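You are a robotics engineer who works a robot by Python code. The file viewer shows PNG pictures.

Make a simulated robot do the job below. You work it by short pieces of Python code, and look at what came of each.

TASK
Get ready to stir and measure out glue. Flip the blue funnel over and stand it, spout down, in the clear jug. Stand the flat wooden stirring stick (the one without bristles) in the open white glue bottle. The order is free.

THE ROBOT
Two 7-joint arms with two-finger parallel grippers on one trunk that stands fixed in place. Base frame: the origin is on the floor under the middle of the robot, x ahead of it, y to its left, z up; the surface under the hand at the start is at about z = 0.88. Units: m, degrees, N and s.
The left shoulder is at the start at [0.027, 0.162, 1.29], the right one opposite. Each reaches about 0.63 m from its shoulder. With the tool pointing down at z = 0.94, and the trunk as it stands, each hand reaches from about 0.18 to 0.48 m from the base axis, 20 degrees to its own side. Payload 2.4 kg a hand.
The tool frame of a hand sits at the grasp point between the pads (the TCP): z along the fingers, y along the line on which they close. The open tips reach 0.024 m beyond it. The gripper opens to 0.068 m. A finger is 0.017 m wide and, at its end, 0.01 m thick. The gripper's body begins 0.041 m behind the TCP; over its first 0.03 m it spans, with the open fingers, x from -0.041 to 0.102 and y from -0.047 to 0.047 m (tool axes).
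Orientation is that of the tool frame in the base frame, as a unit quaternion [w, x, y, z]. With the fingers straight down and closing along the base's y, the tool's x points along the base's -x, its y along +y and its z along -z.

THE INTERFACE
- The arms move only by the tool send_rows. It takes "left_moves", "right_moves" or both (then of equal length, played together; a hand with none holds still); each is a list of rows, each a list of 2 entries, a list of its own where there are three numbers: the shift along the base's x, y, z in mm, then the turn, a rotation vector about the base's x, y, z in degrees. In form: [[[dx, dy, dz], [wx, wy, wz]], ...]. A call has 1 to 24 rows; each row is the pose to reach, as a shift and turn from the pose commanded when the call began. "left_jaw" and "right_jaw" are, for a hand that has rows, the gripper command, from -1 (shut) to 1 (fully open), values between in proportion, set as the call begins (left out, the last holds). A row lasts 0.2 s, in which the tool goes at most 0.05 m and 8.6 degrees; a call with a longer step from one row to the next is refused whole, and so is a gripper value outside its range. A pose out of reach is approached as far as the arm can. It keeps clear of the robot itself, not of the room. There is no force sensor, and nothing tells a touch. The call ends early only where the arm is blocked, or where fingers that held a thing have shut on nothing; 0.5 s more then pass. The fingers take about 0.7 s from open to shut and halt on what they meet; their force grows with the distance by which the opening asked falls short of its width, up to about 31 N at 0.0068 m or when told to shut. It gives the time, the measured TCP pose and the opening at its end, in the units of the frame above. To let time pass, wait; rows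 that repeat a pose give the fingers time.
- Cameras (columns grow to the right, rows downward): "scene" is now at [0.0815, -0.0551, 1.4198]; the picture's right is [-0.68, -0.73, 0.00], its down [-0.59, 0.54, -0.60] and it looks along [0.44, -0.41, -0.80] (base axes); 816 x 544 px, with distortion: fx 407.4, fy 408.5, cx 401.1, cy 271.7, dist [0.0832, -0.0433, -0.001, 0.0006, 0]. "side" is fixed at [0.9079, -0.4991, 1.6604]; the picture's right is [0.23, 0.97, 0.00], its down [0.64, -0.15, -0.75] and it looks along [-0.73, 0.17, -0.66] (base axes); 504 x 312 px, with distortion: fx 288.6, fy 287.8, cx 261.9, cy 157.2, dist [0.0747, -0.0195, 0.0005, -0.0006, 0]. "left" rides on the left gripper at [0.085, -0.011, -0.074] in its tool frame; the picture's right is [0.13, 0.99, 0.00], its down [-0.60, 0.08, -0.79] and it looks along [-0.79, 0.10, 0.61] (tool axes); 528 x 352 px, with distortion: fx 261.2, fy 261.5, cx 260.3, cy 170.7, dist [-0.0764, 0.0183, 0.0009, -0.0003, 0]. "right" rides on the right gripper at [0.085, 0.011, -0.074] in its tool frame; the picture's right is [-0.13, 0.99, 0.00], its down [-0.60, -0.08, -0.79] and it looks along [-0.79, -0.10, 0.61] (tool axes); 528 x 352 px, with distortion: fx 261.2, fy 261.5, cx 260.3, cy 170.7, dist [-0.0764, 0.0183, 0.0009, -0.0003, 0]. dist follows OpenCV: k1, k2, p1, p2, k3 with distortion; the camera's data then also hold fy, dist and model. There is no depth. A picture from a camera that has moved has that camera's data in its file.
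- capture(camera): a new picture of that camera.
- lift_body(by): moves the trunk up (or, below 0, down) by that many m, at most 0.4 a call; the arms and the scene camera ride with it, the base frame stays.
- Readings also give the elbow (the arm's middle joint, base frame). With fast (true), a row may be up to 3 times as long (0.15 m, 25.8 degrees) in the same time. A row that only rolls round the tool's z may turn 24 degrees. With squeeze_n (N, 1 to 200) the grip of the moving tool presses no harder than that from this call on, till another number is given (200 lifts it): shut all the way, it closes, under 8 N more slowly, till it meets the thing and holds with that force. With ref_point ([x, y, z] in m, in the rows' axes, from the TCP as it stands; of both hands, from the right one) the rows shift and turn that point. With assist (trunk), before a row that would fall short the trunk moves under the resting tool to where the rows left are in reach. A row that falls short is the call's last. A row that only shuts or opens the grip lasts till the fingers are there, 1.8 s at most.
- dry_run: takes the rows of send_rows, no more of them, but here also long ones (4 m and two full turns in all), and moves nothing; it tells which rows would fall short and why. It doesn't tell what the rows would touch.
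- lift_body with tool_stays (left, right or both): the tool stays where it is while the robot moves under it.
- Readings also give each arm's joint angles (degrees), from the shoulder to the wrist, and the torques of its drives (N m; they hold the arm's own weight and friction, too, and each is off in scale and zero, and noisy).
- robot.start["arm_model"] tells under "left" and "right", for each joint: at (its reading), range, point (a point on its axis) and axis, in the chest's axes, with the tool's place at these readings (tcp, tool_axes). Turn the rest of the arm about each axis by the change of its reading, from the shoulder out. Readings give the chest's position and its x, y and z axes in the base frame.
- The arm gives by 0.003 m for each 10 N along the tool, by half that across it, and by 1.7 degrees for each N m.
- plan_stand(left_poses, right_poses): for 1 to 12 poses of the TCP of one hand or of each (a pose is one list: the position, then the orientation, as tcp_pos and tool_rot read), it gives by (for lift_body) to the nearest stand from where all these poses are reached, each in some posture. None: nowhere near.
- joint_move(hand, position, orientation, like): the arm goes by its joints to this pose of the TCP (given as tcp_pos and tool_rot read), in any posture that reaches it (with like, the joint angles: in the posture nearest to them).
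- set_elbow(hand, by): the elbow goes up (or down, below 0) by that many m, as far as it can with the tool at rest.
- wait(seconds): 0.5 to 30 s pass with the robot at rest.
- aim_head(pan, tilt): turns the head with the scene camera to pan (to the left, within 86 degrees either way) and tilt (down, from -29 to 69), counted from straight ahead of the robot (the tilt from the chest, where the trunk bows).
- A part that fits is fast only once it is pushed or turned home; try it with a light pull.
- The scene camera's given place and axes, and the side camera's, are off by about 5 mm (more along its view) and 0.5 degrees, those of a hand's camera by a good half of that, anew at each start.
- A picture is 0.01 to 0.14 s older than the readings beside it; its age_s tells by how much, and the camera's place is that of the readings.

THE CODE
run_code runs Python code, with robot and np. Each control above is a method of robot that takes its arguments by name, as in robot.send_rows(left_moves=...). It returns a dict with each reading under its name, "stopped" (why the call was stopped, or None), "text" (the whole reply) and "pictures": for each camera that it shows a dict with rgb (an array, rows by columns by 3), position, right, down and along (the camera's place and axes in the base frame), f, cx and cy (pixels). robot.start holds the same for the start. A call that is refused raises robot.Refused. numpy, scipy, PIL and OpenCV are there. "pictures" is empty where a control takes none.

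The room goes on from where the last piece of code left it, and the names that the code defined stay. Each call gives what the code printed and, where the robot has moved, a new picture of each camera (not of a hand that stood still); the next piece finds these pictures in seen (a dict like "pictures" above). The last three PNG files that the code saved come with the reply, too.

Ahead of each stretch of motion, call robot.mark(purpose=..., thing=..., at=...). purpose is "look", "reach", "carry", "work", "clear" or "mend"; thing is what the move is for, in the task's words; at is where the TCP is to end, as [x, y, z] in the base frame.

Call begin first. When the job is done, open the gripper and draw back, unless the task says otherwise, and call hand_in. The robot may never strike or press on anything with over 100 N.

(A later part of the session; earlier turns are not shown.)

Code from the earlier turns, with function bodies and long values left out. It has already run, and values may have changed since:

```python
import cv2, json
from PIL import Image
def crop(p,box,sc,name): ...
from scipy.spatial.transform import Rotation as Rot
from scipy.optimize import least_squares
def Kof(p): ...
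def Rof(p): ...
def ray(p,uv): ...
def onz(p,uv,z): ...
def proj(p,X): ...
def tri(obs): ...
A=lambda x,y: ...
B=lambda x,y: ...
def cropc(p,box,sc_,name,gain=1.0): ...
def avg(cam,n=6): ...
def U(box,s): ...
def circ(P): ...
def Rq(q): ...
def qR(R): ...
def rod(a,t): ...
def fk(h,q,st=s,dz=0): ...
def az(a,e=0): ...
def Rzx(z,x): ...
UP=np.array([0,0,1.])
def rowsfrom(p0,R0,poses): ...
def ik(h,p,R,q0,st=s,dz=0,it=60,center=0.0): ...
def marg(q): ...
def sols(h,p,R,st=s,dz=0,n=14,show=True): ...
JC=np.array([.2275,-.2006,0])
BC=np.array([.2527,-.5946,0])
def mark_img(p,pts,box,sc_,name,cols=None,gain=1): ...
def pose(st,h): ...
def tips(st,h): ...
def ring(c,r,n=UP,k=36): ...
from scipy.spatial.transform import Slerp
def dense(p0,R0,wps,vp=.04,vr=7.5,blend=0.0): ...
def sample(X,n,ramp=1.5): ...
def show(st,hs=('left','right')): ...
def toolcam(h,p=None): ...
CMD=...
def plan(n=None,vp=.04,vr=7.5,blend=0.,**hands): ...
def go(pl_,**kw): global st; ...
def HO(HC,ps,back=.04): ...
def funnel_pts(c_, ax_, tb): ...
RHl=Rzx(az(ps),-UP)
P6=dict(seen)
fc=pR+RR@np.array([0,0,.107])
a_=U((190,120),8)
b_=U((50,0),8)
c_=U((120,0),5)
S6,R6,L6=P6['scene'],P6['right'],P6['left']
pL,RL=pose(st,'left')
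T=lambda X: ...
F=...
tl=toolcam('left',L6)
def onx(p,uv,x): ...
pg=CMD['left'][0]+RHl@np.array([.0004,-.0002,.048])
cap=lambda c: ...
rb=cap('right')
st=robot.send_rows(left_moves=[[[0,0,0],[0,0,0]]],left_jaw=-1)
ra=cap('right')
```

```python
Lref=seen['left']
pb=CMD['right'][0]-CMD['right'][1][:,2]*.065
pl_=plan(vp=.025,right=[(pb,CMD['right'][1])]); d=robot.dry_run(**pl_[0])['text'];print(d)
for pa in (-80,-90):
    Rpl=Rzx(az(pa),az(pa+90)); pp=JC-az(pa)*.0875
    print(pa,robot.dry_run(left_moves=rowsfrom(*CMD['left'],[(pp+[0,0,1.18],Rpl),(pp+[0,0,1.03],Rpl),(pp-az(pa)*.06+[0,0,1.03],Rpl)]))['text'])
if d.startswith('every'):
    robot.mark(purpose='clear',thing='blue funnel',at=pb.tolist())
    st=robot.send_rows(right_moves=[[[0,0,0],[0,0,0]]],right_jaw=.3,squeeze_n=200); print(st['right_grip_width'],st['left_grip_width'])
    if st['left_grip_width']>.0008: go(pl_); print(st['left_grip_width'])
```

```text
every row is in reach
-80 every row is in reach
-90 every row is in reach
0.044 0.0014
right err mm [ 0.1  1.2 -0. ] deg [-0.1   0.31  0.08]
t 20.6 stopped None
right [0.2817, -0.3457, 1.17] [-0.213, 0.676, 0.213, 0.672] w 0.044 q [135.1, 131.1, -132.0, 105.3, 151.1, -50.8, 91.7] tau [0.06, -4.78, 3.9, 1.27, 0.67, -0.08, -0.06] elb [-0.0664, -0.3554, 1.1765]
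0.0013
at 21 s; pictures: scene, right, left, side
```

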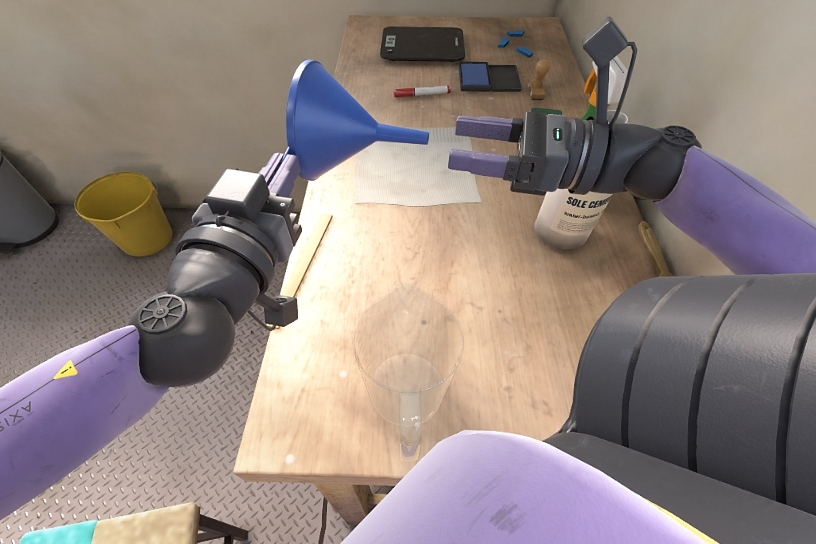

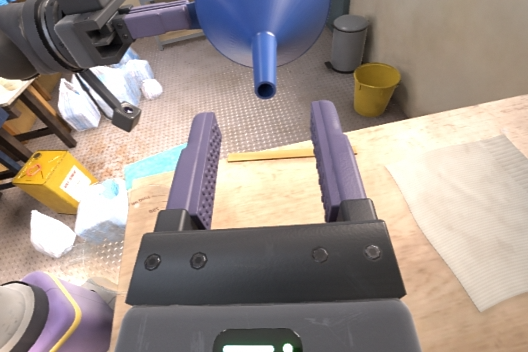

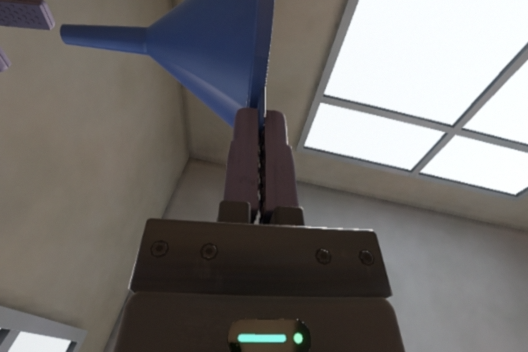

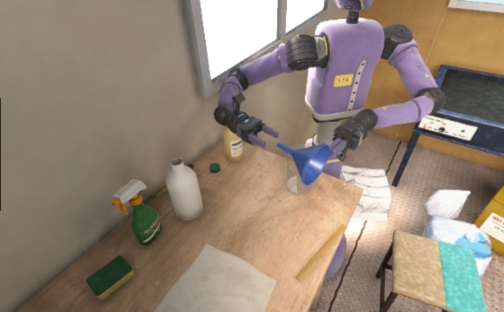

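```python
P7=dict(seen); st7=st
pa=-90; Rpl=Rzx(az(pa),az(pa+90)); pp=JC-az(pa)*.0875
p0,R0=CMD['left']
Rm=Slerp([0,1],Rot.from_matrix([R0,Rpl]))(.5).as_matrix()
pl_=plan(vp=.03,vr=7.5,blend=.8,left=[([.325,-.125,1.18],Rm),(pp+[0,0,1.185],Rpl),(pp+[0,0,1.075],Rpl)])
pR,RR=pose(st,'right')
RH=np.array([pR+RR@np.array([x,y,z]) for x in(-.009,.009) for y in(-.034,-.022,.022,.034) for z in np.linspace(-.04,.024,5)]+[pR+RR@np.array([x,y,-.041]) for x in (-.04,0,.04,.1) for y in(-.047,0,.047)])
mind=1
for p,R in pl_[1]['left']:
    Fp=np.array(funnel_pts(p+R[:,2]*.0875,-R[:,1],-R[:,2])); dd=np.linalg.norm(Fp[:,None]-RH[None],axis=2).min(); mind=min(mind,dd)
    print(Fp[36].round(3),round(dd,3))
d=robot.dry_run(**pl_[0])['text'];print(d)
if d.startswith('every') and mind>.02:
    robot.mark(purpose='carry',thing='blue funnel',at=(pp+[0,0,1.036]).tolist())
    go(pl_)
```

```text
[ 0.316 -0.313  1.166] 0.028
[ 0.305 -0.303  1.156] 0.02
[ 0.296 -0.293  1.146] 0.023
[ 0.287 -0.282  1.136] 0.034
[ 0.281 -0.27   1.125] 0.049
[ 0.275 -0.258  1.115] 0.065
[ 0.27  -0.248  1.106] 0.078
[ 0.262 -0.239  1.096] 0.072
[ 0.254 -0.232  1.088] 0.059
[ 0.246 -0.225  1.08 ] 0.049
[ 0.24  -0.218  1.073] 0.046
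[ 0.235 -0.211  1.068] 0.048
[ 0.23  -0.205  1.061] 0.053
[ 0.228 -0.202  1.045] 0.059
[ 0.228 -0.201  1.02 ] 0.063
[ 0.228 -0.201  0.991] 0.076
[ 0.228 -0.201  0.963] 0.086
[ 0.228 -0.201  0.952] 0.092
every row is in reach
left err mm [ 2.3 -0.2  0.4] deg [0.16 0.16 0.16]
t 25.1 stopped None
left [0.2298, -0.1133, 1.0754] [0.706, 0.708, 0.002, 0.0] w 0.0014 q [66.6, 26.9, -116.3, 108.8, -112.8, -25.5, 77.5] tau [6.4, -0.25, 3.13, 1.88, 0.0, -0.71, 0.02] elb [0.2259, 0.2493, 1.1809]
at 25 s; pictures: scene, right, left, side
```

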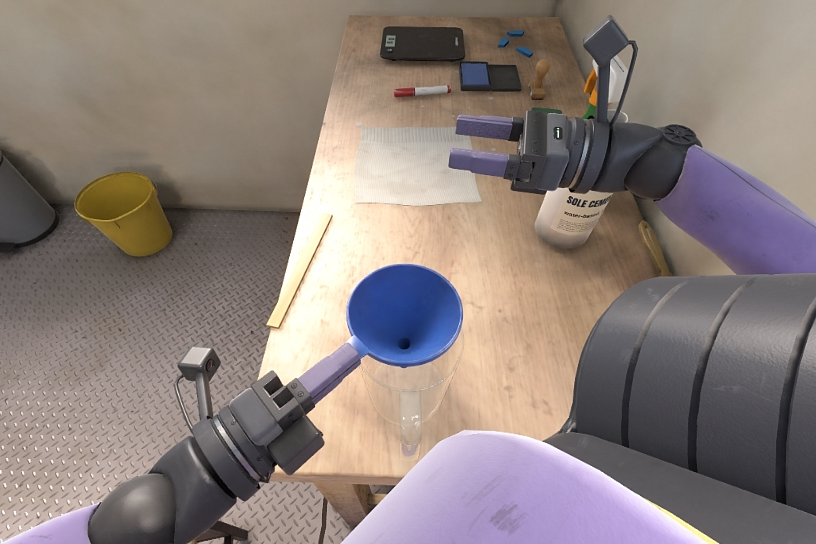

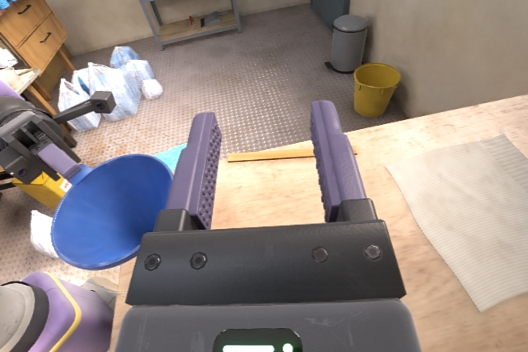

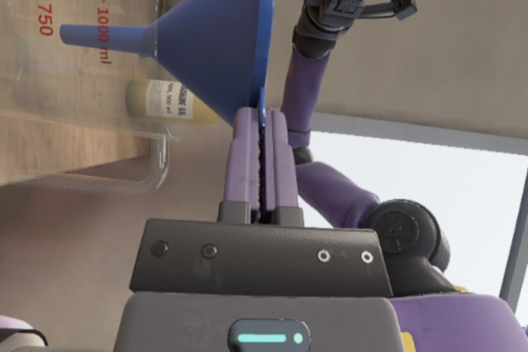

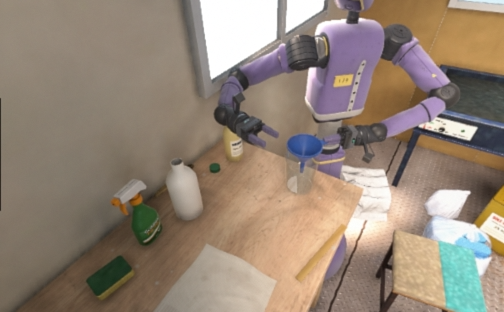

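```python
P8=dict(seen); st8=st
pL,RL=pose(st,'left'); fp=funnel_pts(pL+RL[:,2]*.0875,-RL[:,1],-RL[:,2]); jr_=ring(JC+[0,0,1.029],.058)
cols=[(255,0,0)]*len(fp)+[(0,255,0)]*len(jr_)
mark_img(P8['scene'],fp+jr_,(325,250,485,440),6,'a.png',cols,gain=1.3)
La=avg('left')
mark_img(La,fp+jr_,(30,0,300,210),5,'b.png',cols,gain=2)
mark_img(P8['side'],fp+jr_,(270,125,350,205),12,'c.png',cols)
```

```text
at 25 s; pictures: a.png, b.png, c.png
```

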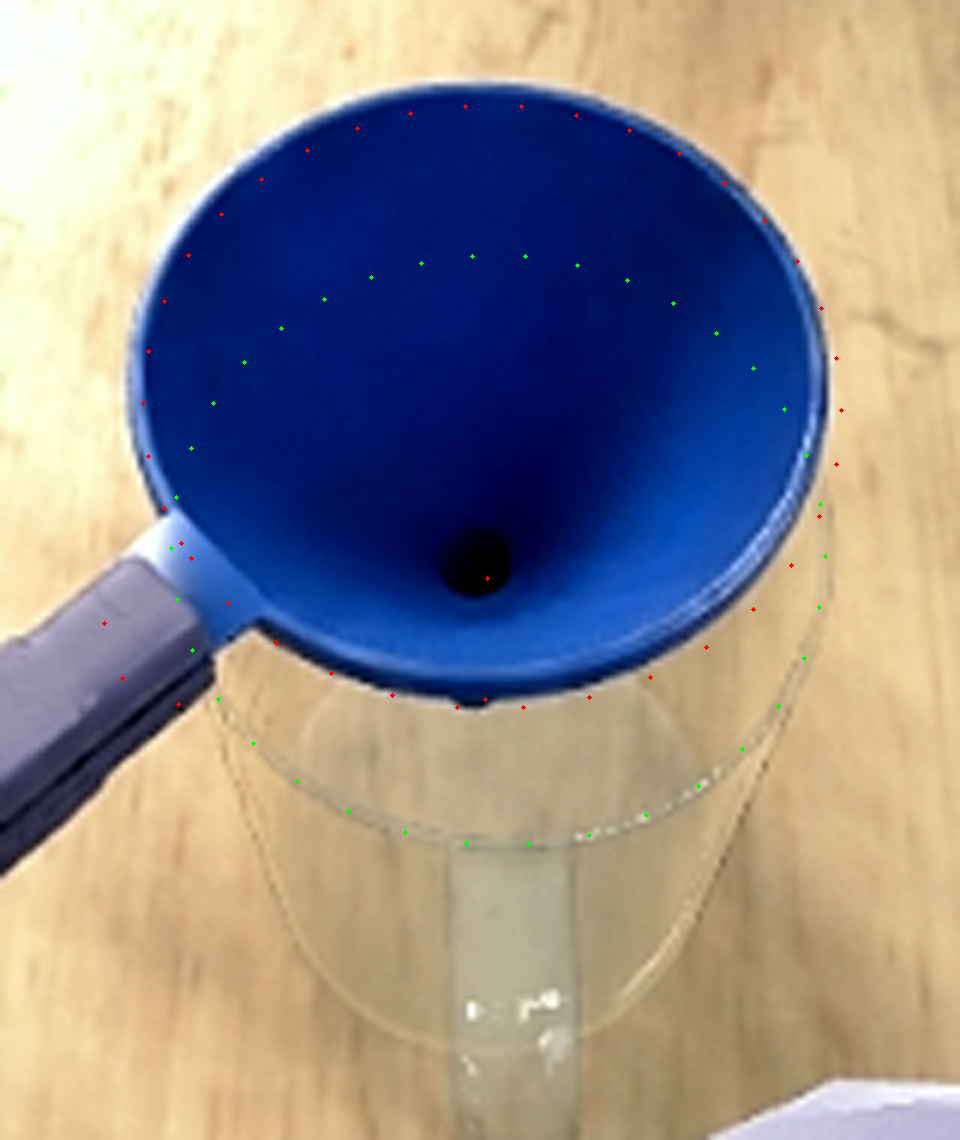

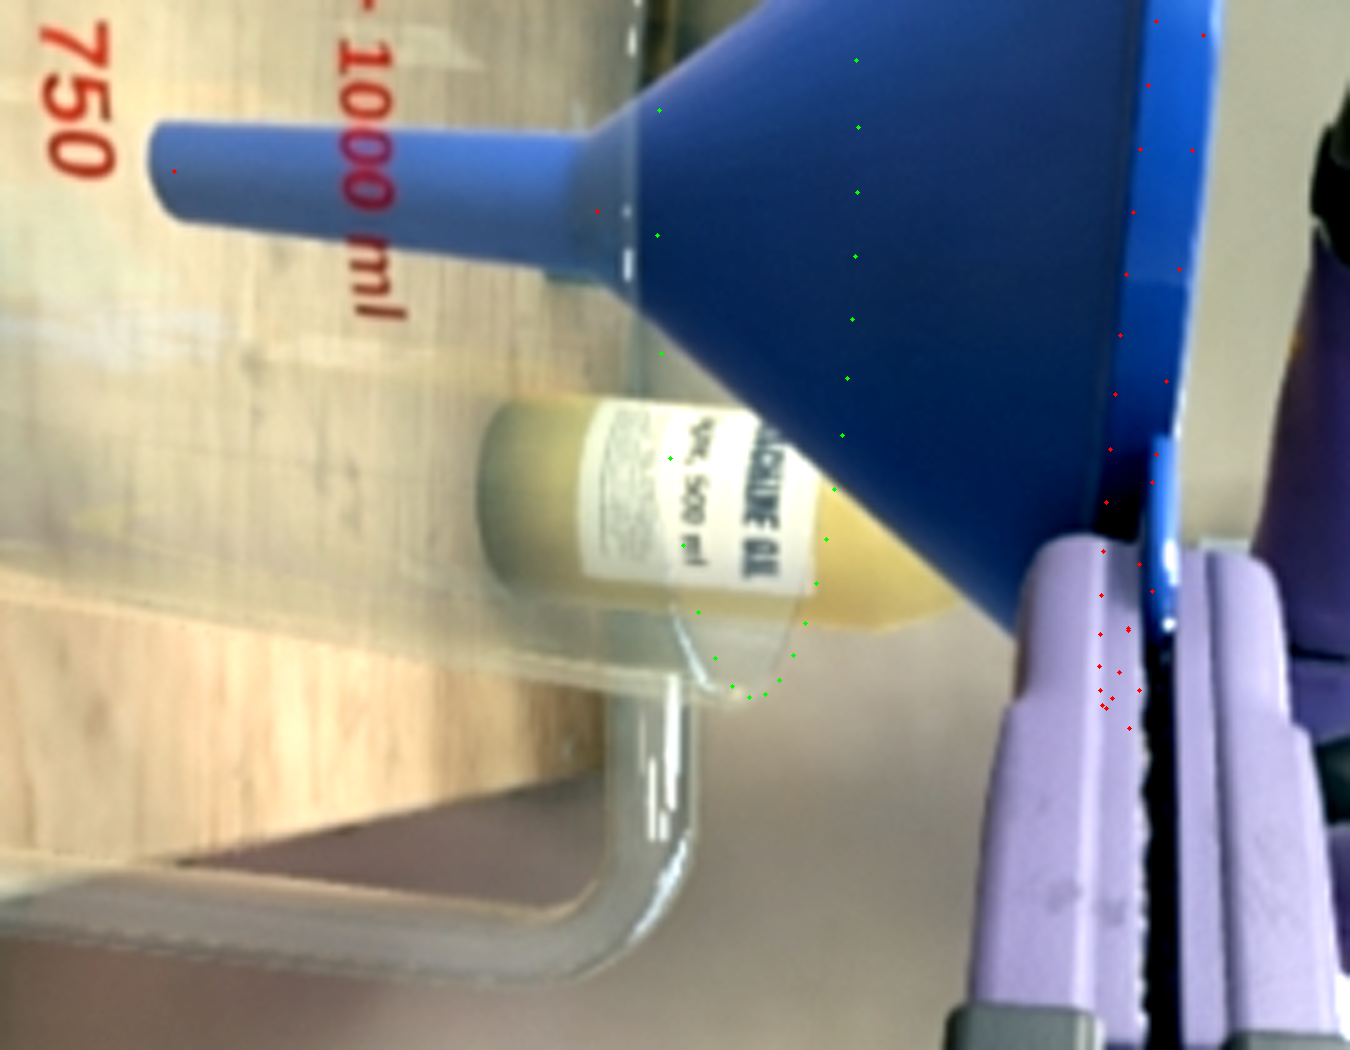

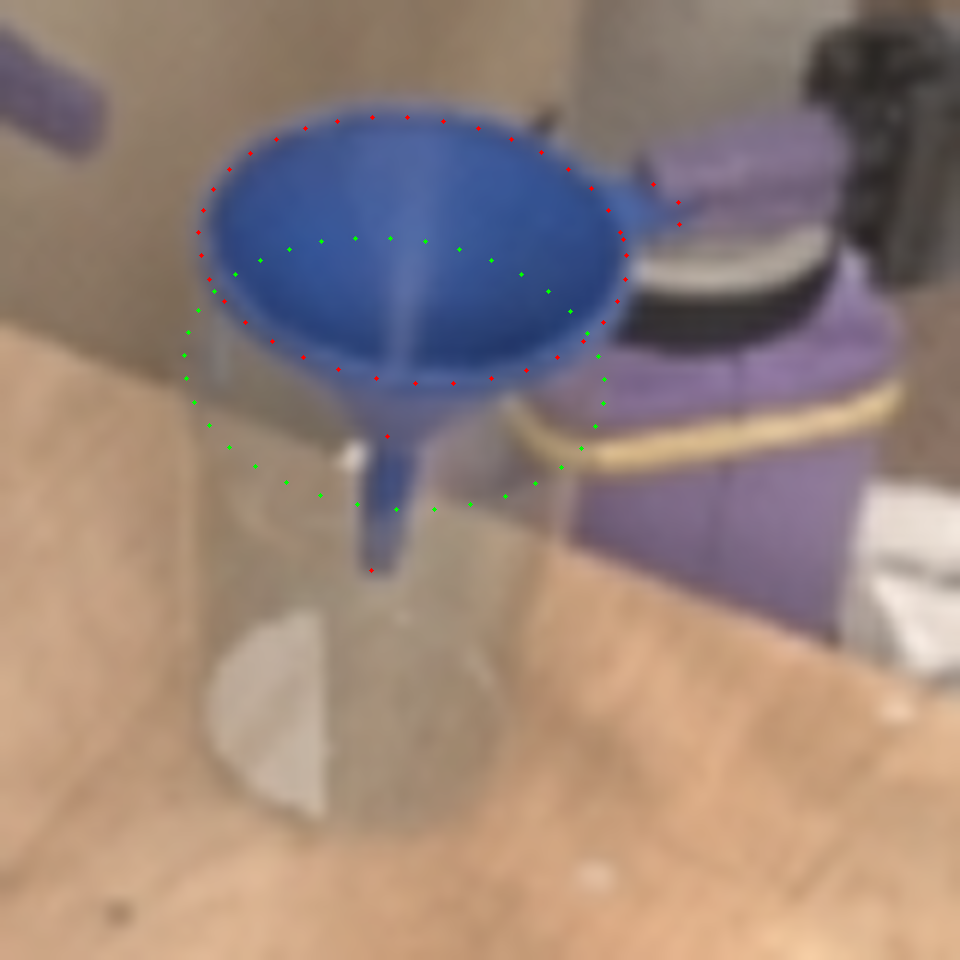

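```python
a_=U((325,250),6); b_=U((30,0),5); S8=P8['scene']
fo=[(128,385),(150,275),(215,180),(330,105),(470,80),(600,100),(720,172),(800,275),(826,380),(800,490),(730,588),(620,655),(490,678),(380,662),(290,622)]
jo=[(253,741),(297,781),(405,833),(500,846),(590,836),(646,818),(700,786),(778,708),(822,625),(832,550)]
for z in (1.074,1.077,1.08): print('funnel',z,circ([onz(S8,a_(*q),z) for q in fo]))
for z in (1.026,1.029): print('jug',z,circ([onz(S8,a_(*q),z) for q in jo]))
# jug rim in left camera
jl=[(636,40),(631,210),(632,265),(640,370),(660,520),(676,620),(700,675),(745,700),(778,665),(800,595)]
def rimres(v,p,uvs):
    out=[]
    Pp=proj(p,np.array(ring(v[:3],v[3],k=720)))
    for uv in uvs: out.append(np.linalg.norm(Pp-uv,axis=1).min())
    return out
r=least_squares(lambda v:rimres(v,La,[b_(*q) for q in jl])+rimres(v,S8,[a_(*q) for q in jo]),[.2275,-.2006,1.028,.058],diff_step=1e-4,x_scale=.001);print(r.x,r.fun.round(1))
r=least_squares(lambda v:rimres([*v,.0583],La,[b_(*q) for q in jl]),[.2275,-.2006,1.027],diff_step=1e-4,x_scale=.001);print(r.x,r.fun.round(1))
print(tri([(La,b_(175,170)),(S8,a_(473,688))]),tri([(La,b_(590,207)),(S8,a_(476,564))]),tri([(La,b_(1165,437)),(S8,a_(172,510))]))
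print(La['position'],pL)
```

```text
funnel 1.074 (array([ 0.2361, -0.2031,  0.0574]), np.float64(0.0010155256156239995))
funnel 1.077 (array([ 0.2348, -0.2018,  0.0569]), np.float64(0.0010067128394822336))
funnel 1.08 (array([ 0.2334, -0.2005,  0.0564]), np.float64(0.0009979000631801238))
jug 1.026 (array([ 0.2289, -0.2025,  0.0592]), np.float64(0.00045035106803728575))
jug 1.029 (array([ 0.2277, -0.2014,  0.0588]), np.float64(0.00044691938598978576))
[ 0.2282 -0.2015  1.027   0.0591] [0.  0.5 0.4 0.4 0.6 1.2 1.4 1.  0.7 0.2 0.9 0.6 0.5 0.6 0.5 0.3 0.6 0.6 0.3 0.3]
[ 0.2277 -0.1997  1.0272] [0.2 0.1 0.1 0.6 0.9 0.6 0.6 0.1 0.3 0.4]
(array([ 0.2317, -0.1989,  0.9543]), [0.001, 0.001]) (array([ 0.2321, -0.1999,  1.0055]), [0.0014, 0.0014]) (array([ 0.2444, -0.146 ,  1.0768]), [0.0018, 0.0018])
[ 0.3155 -0.0381  1.0655] [ 0.2298 -0.1133  1.0754]
at 25 s; pictures: none, as the robot has not moved
```

```python
p0=CMD['left'][0]; pe=p0+[-.005,-.0007,-.0435]
robot.mark(purpose='carry',thing='blue funnel',at=pe.tolist())
go(plan(vp=.012,blend=.5,left=[(p0+[-.005,-.0007,-.025],Rpl),(pe,Rpl)]))
cropc(cap('left'),(30,0,300,210),5,'b.png',1.8); cropc(cap('scene'),(325,250,485,440),6,'a.png',1.3)
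```

```text
left err mm [ 1.5 -0.4  1.2] deg [-0.16  0.32  0.32]
t 26.5 stopped None
left [0.224, -0.1142, 1.0327] [0.708, 0.706, 0.004, 0.0] w 0.0014 q [62.0, 22.6, -120.8, 99.0, -117.9, -32.9, 79.8] tau [4.68, 0.15, 1.14, 1.02, -0.1, 0.08, 0.04] elb [0.221, 0.2323, 1.1624]
at 27 s; pictures: scene, left, side, b.png, a.png
```

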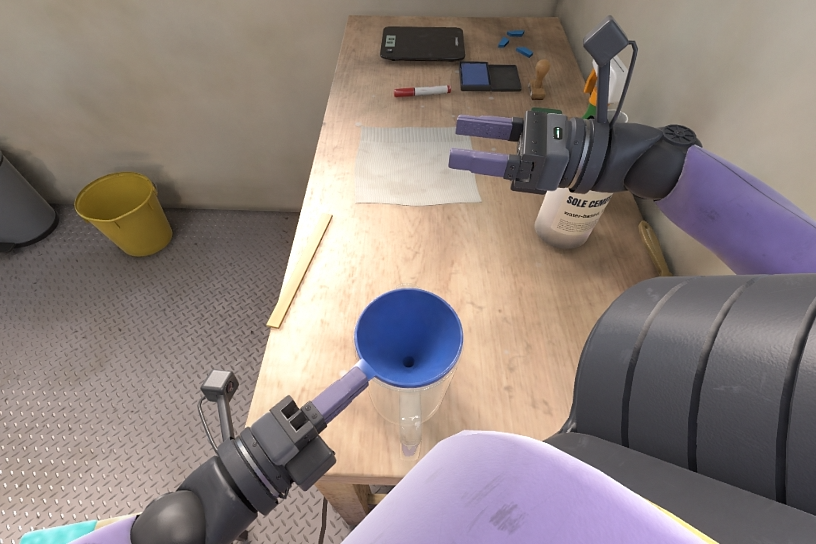

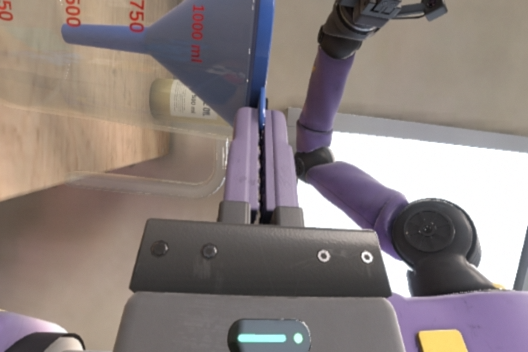

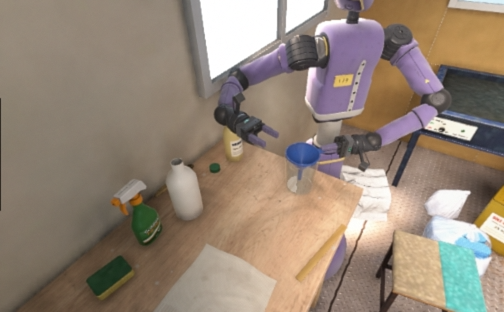

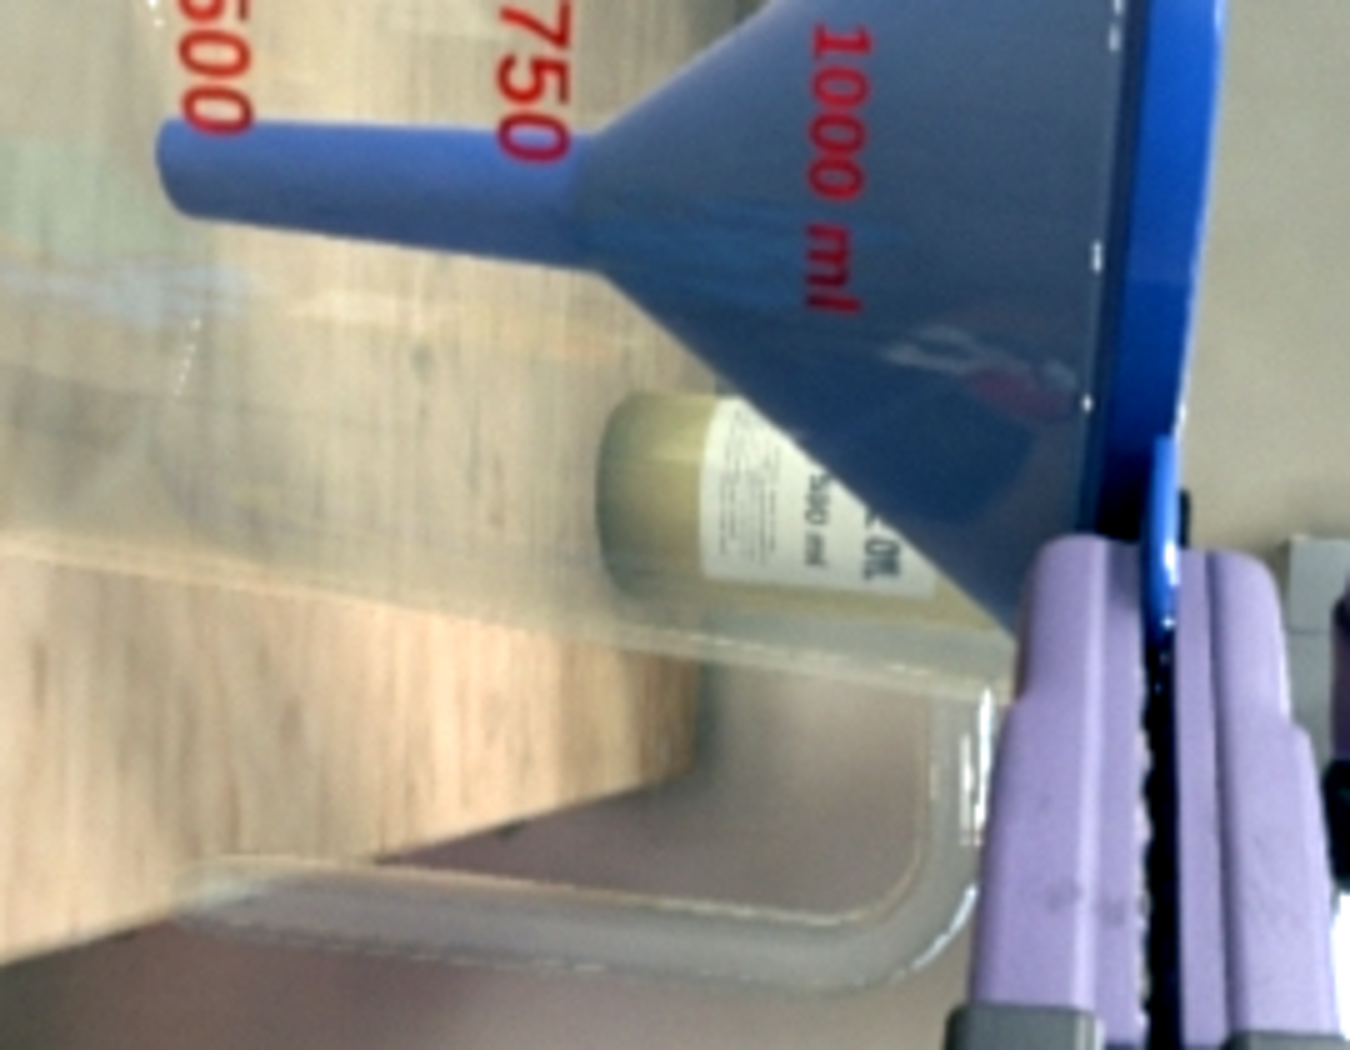

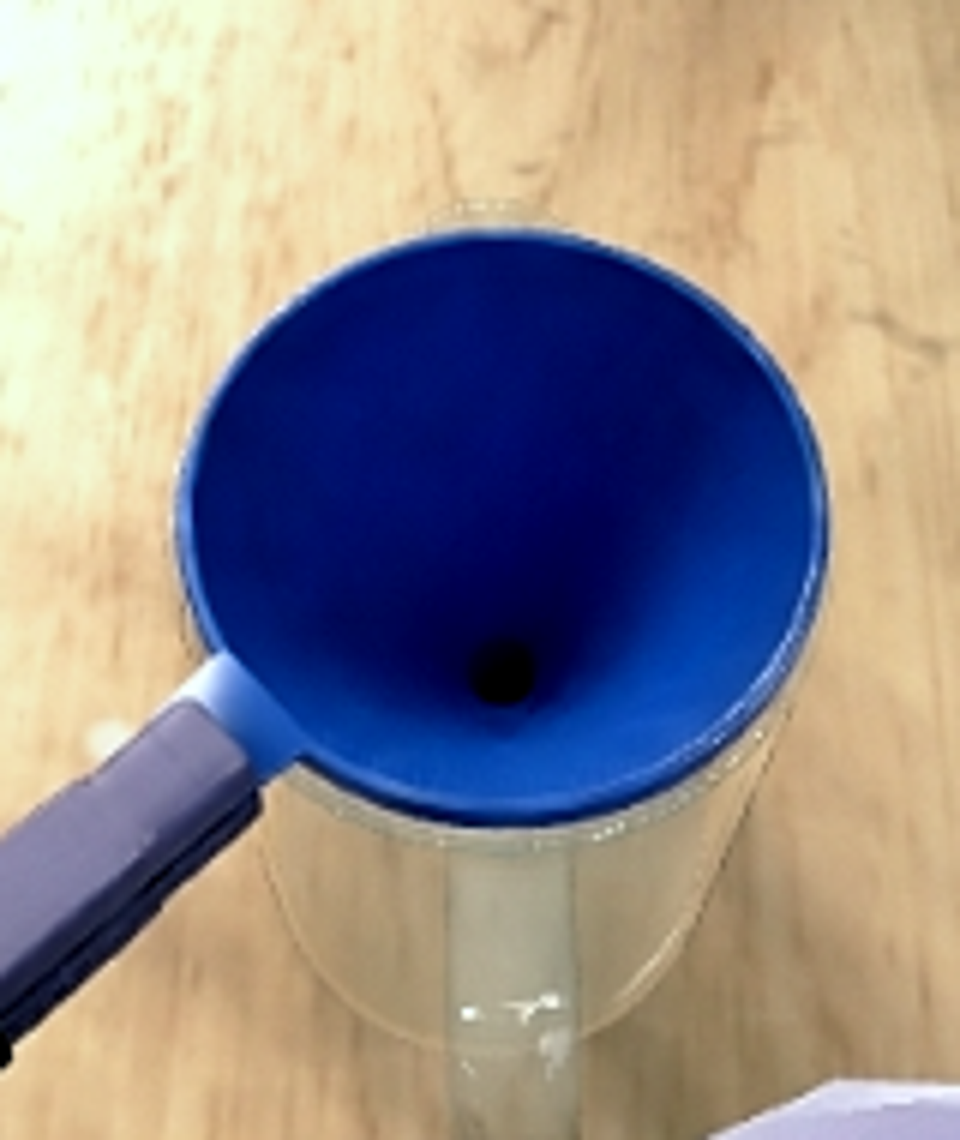

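```python
p0=CMD['left'][0]; pe=np.array([.235,.07,1.07])
pl_=plan(vp=.035,blend=.4,left=[(p0+[0,.05,0],Rpl),(pe,Rpl)]); d=robot.dry_run(**pl_[0])['text'];print(d)
if d.startswith('every'):
    robot.mark(purpose='clear',thing='blue funnel',at=pe.tolist())
    st=robot.send_rows(left_moves=[[[0,0,0],[0,0,0]]],left_jaw=0.); print(st['left_grip_width'])
    go(pl_)
```

```text
every row is in reach
0.0346
left err mm [-0.7  0.5  1.2] deg [ 0.16 -0.08 -0.24]
t 29.5 stopped None
left [0.2343, 0.0705, 1.0712] [0.706, 0.708, -0.002, -0.001] w 0.0346 q [83.6, 57.3, -139.9, 109.7, -148.8, -52.2, 106.5] tau [4.86, 0.57, 2.17, 1.04, 0.25, -0.63, 0.01] elb [0.1671, 0.3531, 1.2502]
at 30 s; pictures: scene, left, side
```

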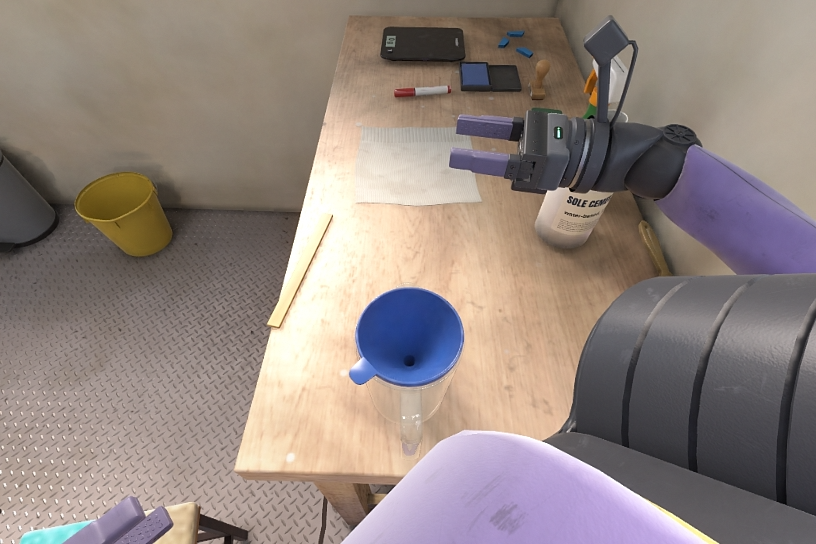

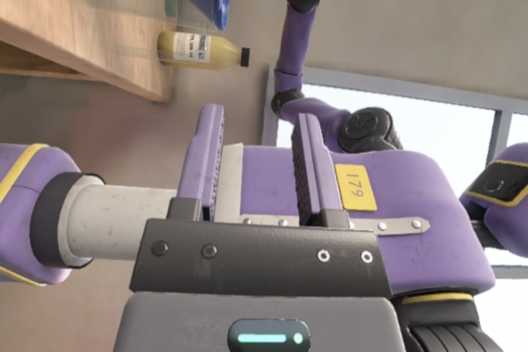

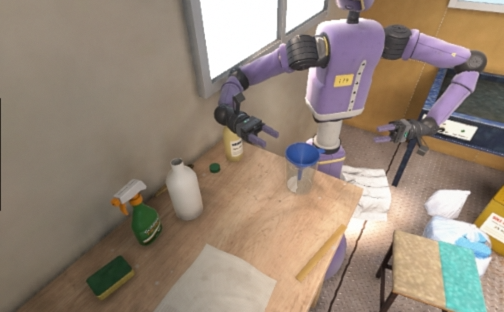

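```python
P9=dict(seen); st9=st
S9=avg('scene'); cropc(S9,(255,200,345,340),9,'a.png',1.5)
dS=az(-55.8); Rst=Rzx(-UP,-dS); SG=np.array([.4299,-.120,0])+dS*.011
base=[([.42,-.17,1.05],Rst),(SG+[0,0,.95],Rst),(SG+[0,0,.905],Rst),(SG+[0,0,1.0],Rst)]
print(robot.dry_run(right_moves=rowsfrom(*CMD['right'],base))['text'])
for z in (.95,.907): print(z); sols('right',SG+[0,0,z],Rst,st,n=20)
for ba in (-30,-45,-60,-75,-90,-110):
    Rb=Rzx(az(ba),UP); pb=BC-az(ba)*.022
    print(ba,robot.dry_run(right_moves=rowsfrom(*CMD['right'],base+[(pb+[0,0,1.36],Rb),(pb+[0,0,1.118],Rb)]))['text'])
```

```text
every row is in reach
0.95
    [  83.  -23.  129.   48. -115.  -54.   36.] m 0 elbow [ 0.25 -0.09  1.24]
    [ 70.  18. -93.  48. -99.  69. -92.] m 41 elbow [ 0.24 -0.21  1.2 ]
    [ 46.   1. -14.  48.  10. -92.  65.] m 23 elbow [ 0.21 -0.16  1.14]
    [ 65.  18. -79.  48.  69. -74.  86.] m 41 elbow [ 0.24 -0.21  1.19]
0.907
    [  64.    8.  -90.   26.  -99.   64. -104.] m 24 elbow [ 0.24 -0.17  1.18]
    [ 57.   6. -55.  26.  48. -71.  72.] m 24 elbow [ 0.23 -0.16  1.16]
    [ 59. -16.  69.  26. -66. -67.  47.] m 7 elbow [ 0.23 -0.12  1.17]
    [  61.  -17.   77.   26.  106.   65. -134.] m 6 elbow [ 0.23 -0.12  1.17]
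-30 every row is in reach
-45 right hand would fall short: row 5, 6 (row 5: joint 1, 7 at its end (1 is at the shoulder); short by 0.052 m and 15.0 degrees; another posture of the arm reaches the last pose; with assist the robot looks for a place from which the rows are in reach)
-60 right hand would fall short: row 5, 6 (row 5: joint 1, 7 at its end (1 is at the shoulder); short by 0.109 m and 35.0 degrees; another posture of the arm reaches the last pose; with assist the robot looks for a place from which the rows are in reach)
-75 right hand would fall short: row 5, 6 (row 5: joint 1, 7 at its end (1 is at the shoulder); short by 0.155 m and 53.0 degrees; another posture of the arm reaches the last pose; with assist the robot looks for a place from which the rows are in reach)
-90 right hand would fall short: row 5, 6 (row 5: joint 1, 7 at its end (1 is at the shoulder); short by 0.194 m and 71.0 degrees; another posture of the arm reaches the last pose; with assist the robot looks for a place from which the rows are in reach)
-110 right hand would fall short: row 5, 6 (row 5: joint 3, 7 at its end (1 is at the shoulder); short by 0.382 m and 151.0 degrees; another posture of the arm reaches the last pose; with assist the robot looks for a place from which the rows are in reach)
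at 30 s; pictures: scene, side, a.png
```

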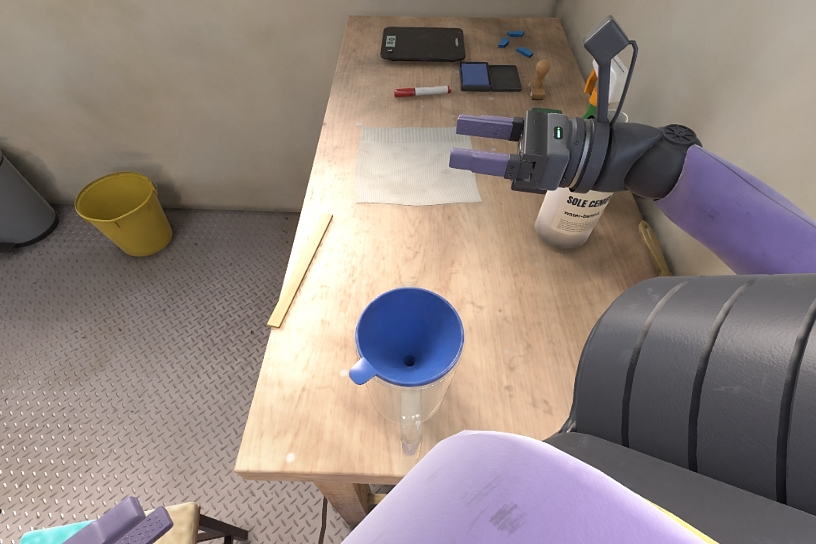

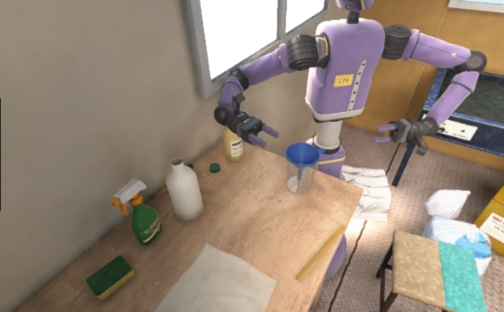

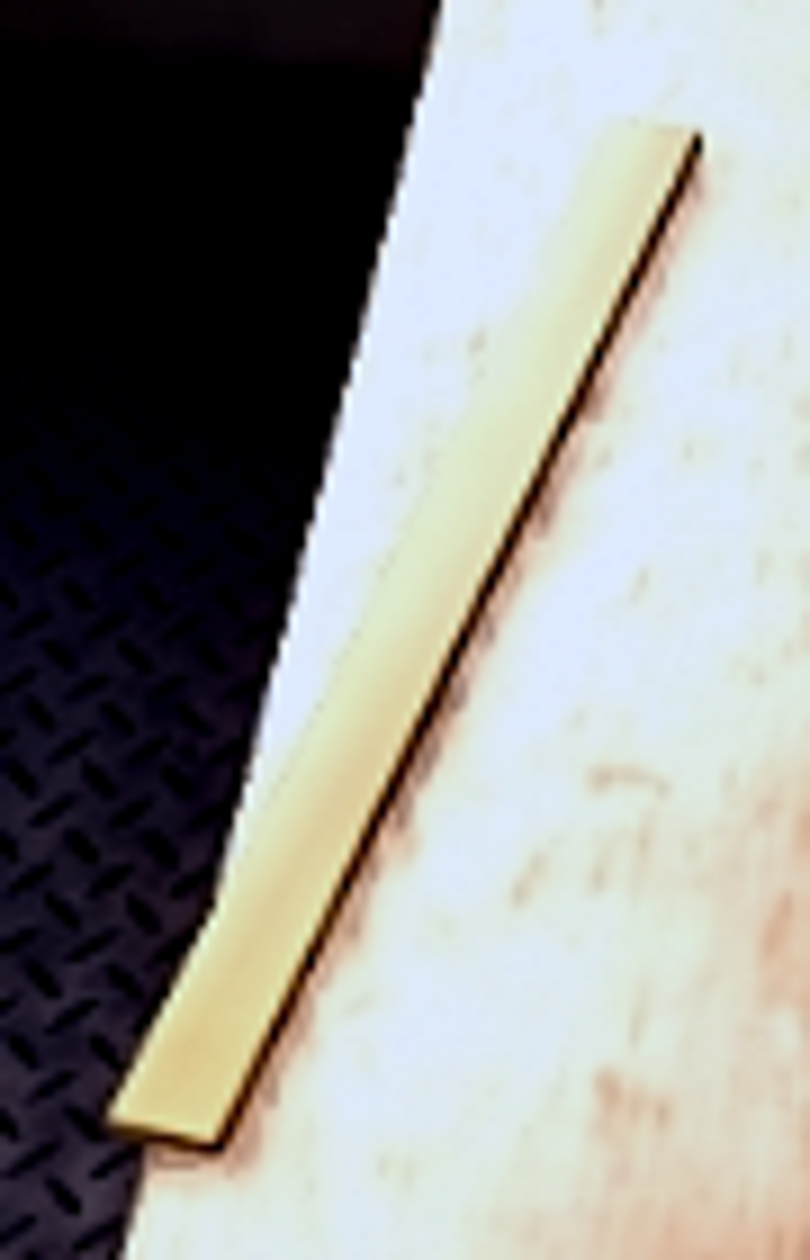

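```python
def turnpath(ba,sign,k=4,R0=None):
    R0=Rst if R0 is None else R0
    Rb=Rzx(az(ba),UP); rv=Rot.from_matrix(Rb@R0.T).as_rotvec(); th=np.linalg.norm(rv); ax=rv/th
    if np.sign(ax[2])!=sign: ax=-ax; th=2*np.pi-th
    return [rod(ax,th*(i+1)/k)@R0 for i in range(k)],np.degrees(th)
for sign in (1,-1):
  for ba in (-20,-30,-45,-60,-75):
    Rs,th=turnpath(ba,sign); pb=BC-az(ba)*.022
    ps_=[[.43,-.2,1.15],[.40,-.33,1.28],[.33,-.47,1.35],pb+[0,0,1.36]]
    print(sign,ba,round(th),robot.dry_run(right_moves=rowsfrom(*CMD['right'],base+list(zip(ps_,Rs))+[(pb+[0,0,1.118],Rs[-1]),(pb-az(ba)*.06+[0,0,1.15],Rs[-1])]))['text'])
    if ba==-45: print([(np.array(p)+R@[-.227,0,.022]).round(2) for p,R in zip(ps_,Rs)])
for ba in (-30,-45):
    Rb=Rzx(az(ba),UP); pb=BC-az(ba)*.022
    for z in (1.36,1.118): print(ba,z); sols('right',pb+[0,0,z],Rb,st,n=20)
```

```text
1 -20 205 right hand would fall short: row 8, 9, 10 (row 8: joint 5 at its end (1 is at the shoulder); short by 0.139 m and 48.0 degrees; another posture of the arm reaches the last pose; with assist the robot looks for a place from which the rows are in reach)
1 -30 198 right hand would fall short: row 6, 8, 9, 10 (row 6: joint 5 at its end (1 is at the shoulder); short by 0.093 m and 157.0 degrees; another posture of the arm reaches the last pose; with assist the robot looks for a place from which the rows are in reach)
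1 -45 188 right hand would fall short: row 6, 8 (row 6: joint 5 at its end (1 is at the shoulder); short by 0.094 m and 162.0 degrees; another posture of the arm reaches the last pose; with assist the robot looks for a place from which the rows are in reach)
[array([ 0.63, -0.3 ,  1.11]), array([ 0.6 , -0.34,  1.16]), array([ 0.45, -0.44,  1.16]), array([ 0.25, -0.59,  1.13])]
1 -60 177 right hand would fall short: row 6, 8, 9, 10 (row 6: joint 5 at its end (1 is at the shoulder); short by 0.097 m and 168.0 degrees; another posture of the arm reaches the last pose; with assist the robot looks for a place from which the rows are in reach)
1 -75 166 every row is in reach
-1 -20 155 every row is in reach
-1 -30 162 every row is in reach
-1 -45 172 right hand would fall short: row 8, 9, 10 (row 8: joint 1, 7 at its end (1 is at the shoulder); short by 0.078 m and 25.0 degrees; another posture of the arm reaches the last pose; with assist the robot looks for a place from which the rows are in reach)
[array([ 0.46, -0.42,  1.09]), array([ 0.36, -0.51,  1.15]), array([ 0.29, -0.57,  1.15]), array([ 0.25, -0.59,  1.13])]
-1 -60 183 right hand would fall short: row 7, 8, 9, 10 (row 7: joint 1, 7 at its end (1 is at the shoulder); short by 0.024 m and 7.0 degrees; another posture of the arm reaches the last pose; with assist the robot looks for a place from which the rows are in reach)
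-1 -75 194 every row is in reach
-30 1.36
    [ 144.   29.   90.   95.  137.   83. -117.] m 26 elbow [ 0.15 -0.3   1.44]
    [ 60.  45.  68.  95.  29. -93. 134.] m 22 elbow [ 0.16 -0.35  1.22]
    [132.  29.  86.  95. -34. -90.  72.] m 25 elbow [ 0.17 -0.3   1.42]
    [ -14.   59.   81.   95. -116.   57.  -12.] m 48 elbow [ 0.   -0.38  1.19]
    [ 68. 129. -69.  95. 138.  -2. 146.] m 18 elbow [-0.09 -0.36  1.35]
    [ 57. 132. -68.  95. -97.  -7.  28.] m 15 elbow [-0.09 -0.35  1.38]
    [ 67. 129. -68.  95.  -8.   1. -67.] m 18 elbow [-0.09 -0.36  1.35]
-30 1.118
    [ 139.   72.  131.   82.  130.   78. -163.] m 9 elbow [ 0.07 -0.39  1.32]
    [  2. 102. -76.  82. -62. -68.  10.] m 45 elbow [ 0.03 -0.4   1.31]
    [-26.  35.  57.  82. -62.  20. -75.] m 40 elbow [-0.05 -0.32  1.12]
    [ 144.  139. -128.   82.  -24.   13. -103.] m 8 elbow [-0.06 -0.33  1.15]
    [ -8.  27.  69.  82.  90. -38. 114.] m 50 elbow [ 0.   -0.29  1.09]
    [  58.  103. -117.   82.  -72.  -56.    4.] m 30 elbow [-0.01 -0.4   1.3 ]
    [ 152.  143. -124.   82.  125.  -18.  101.] m 4 elbow [-0.05 -0.32  1.13]
    [ -53.   52.   44.   82. -122.  -19.   12.] m 13 elbow [-0.07 -0.36  1.2 ]
-45 1.36
    [ 53. 132. -63. 106.   2. -25. -67.] m 15 elbow [-0.08 -0.35  1.39]
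    [ -11.   58.   73.  106. -143.   59.   10.] m 21 elbow [ 0.01 -0.38  1.18]
    [110.  20.  80. 106. -17. -82.  89.] m 33 elbow [ 0.23 -0.27  1.36]
    [ -40.   61.   86.  106.   39.  -49. -154.] m 18 elbow [-0.04 -0.38  1.22]
    [  75.  126.  -67.  106.   23.  -28. -103.] m 21 elbow [-0.09 -0.37  1.33]
    [ 134.   19.   91.  106.  151.   73. -115.] m 13 elbow [ 0.19 -0.26  1.44]
    [ 37. 138. -62. 106. 163.  27. 145.] m 1 elbow [-0.06 -0.34  1.43]
-45 1.118
    [-39.  42.  44.  94. 131.  17. 104.] m 27 elbow [-0.07 -0.33  1.15]
    [  86.  107. -130.   94.  129.   53.  153.] m 17 elbow [-0.03 -0.39  1.28]
    [ 43.  14. 100.  94.  44. -64.  97.] m 37 elbow [ 0.17 -0.24  1.12]
    [-34.  39.  46.  94. -39. -13. -90.] m 32 elbow [-0.06 -0.32  1.14]
    [   4.   17.   71.   94. -123.   32.  -49.] m 40 elbow [ 0.04 -0.25  1.07]
    [ 119.   58.  140.   94.  161.   84. -162.] m 3 elbow [ 0.13 -0.37  1.32]
    [  88.  108. -131.   94.  -51.  -52.  -28.] m 16 elbow [-0.03 -0.39  1.28]
at 30 s; pictures: scene, side
```

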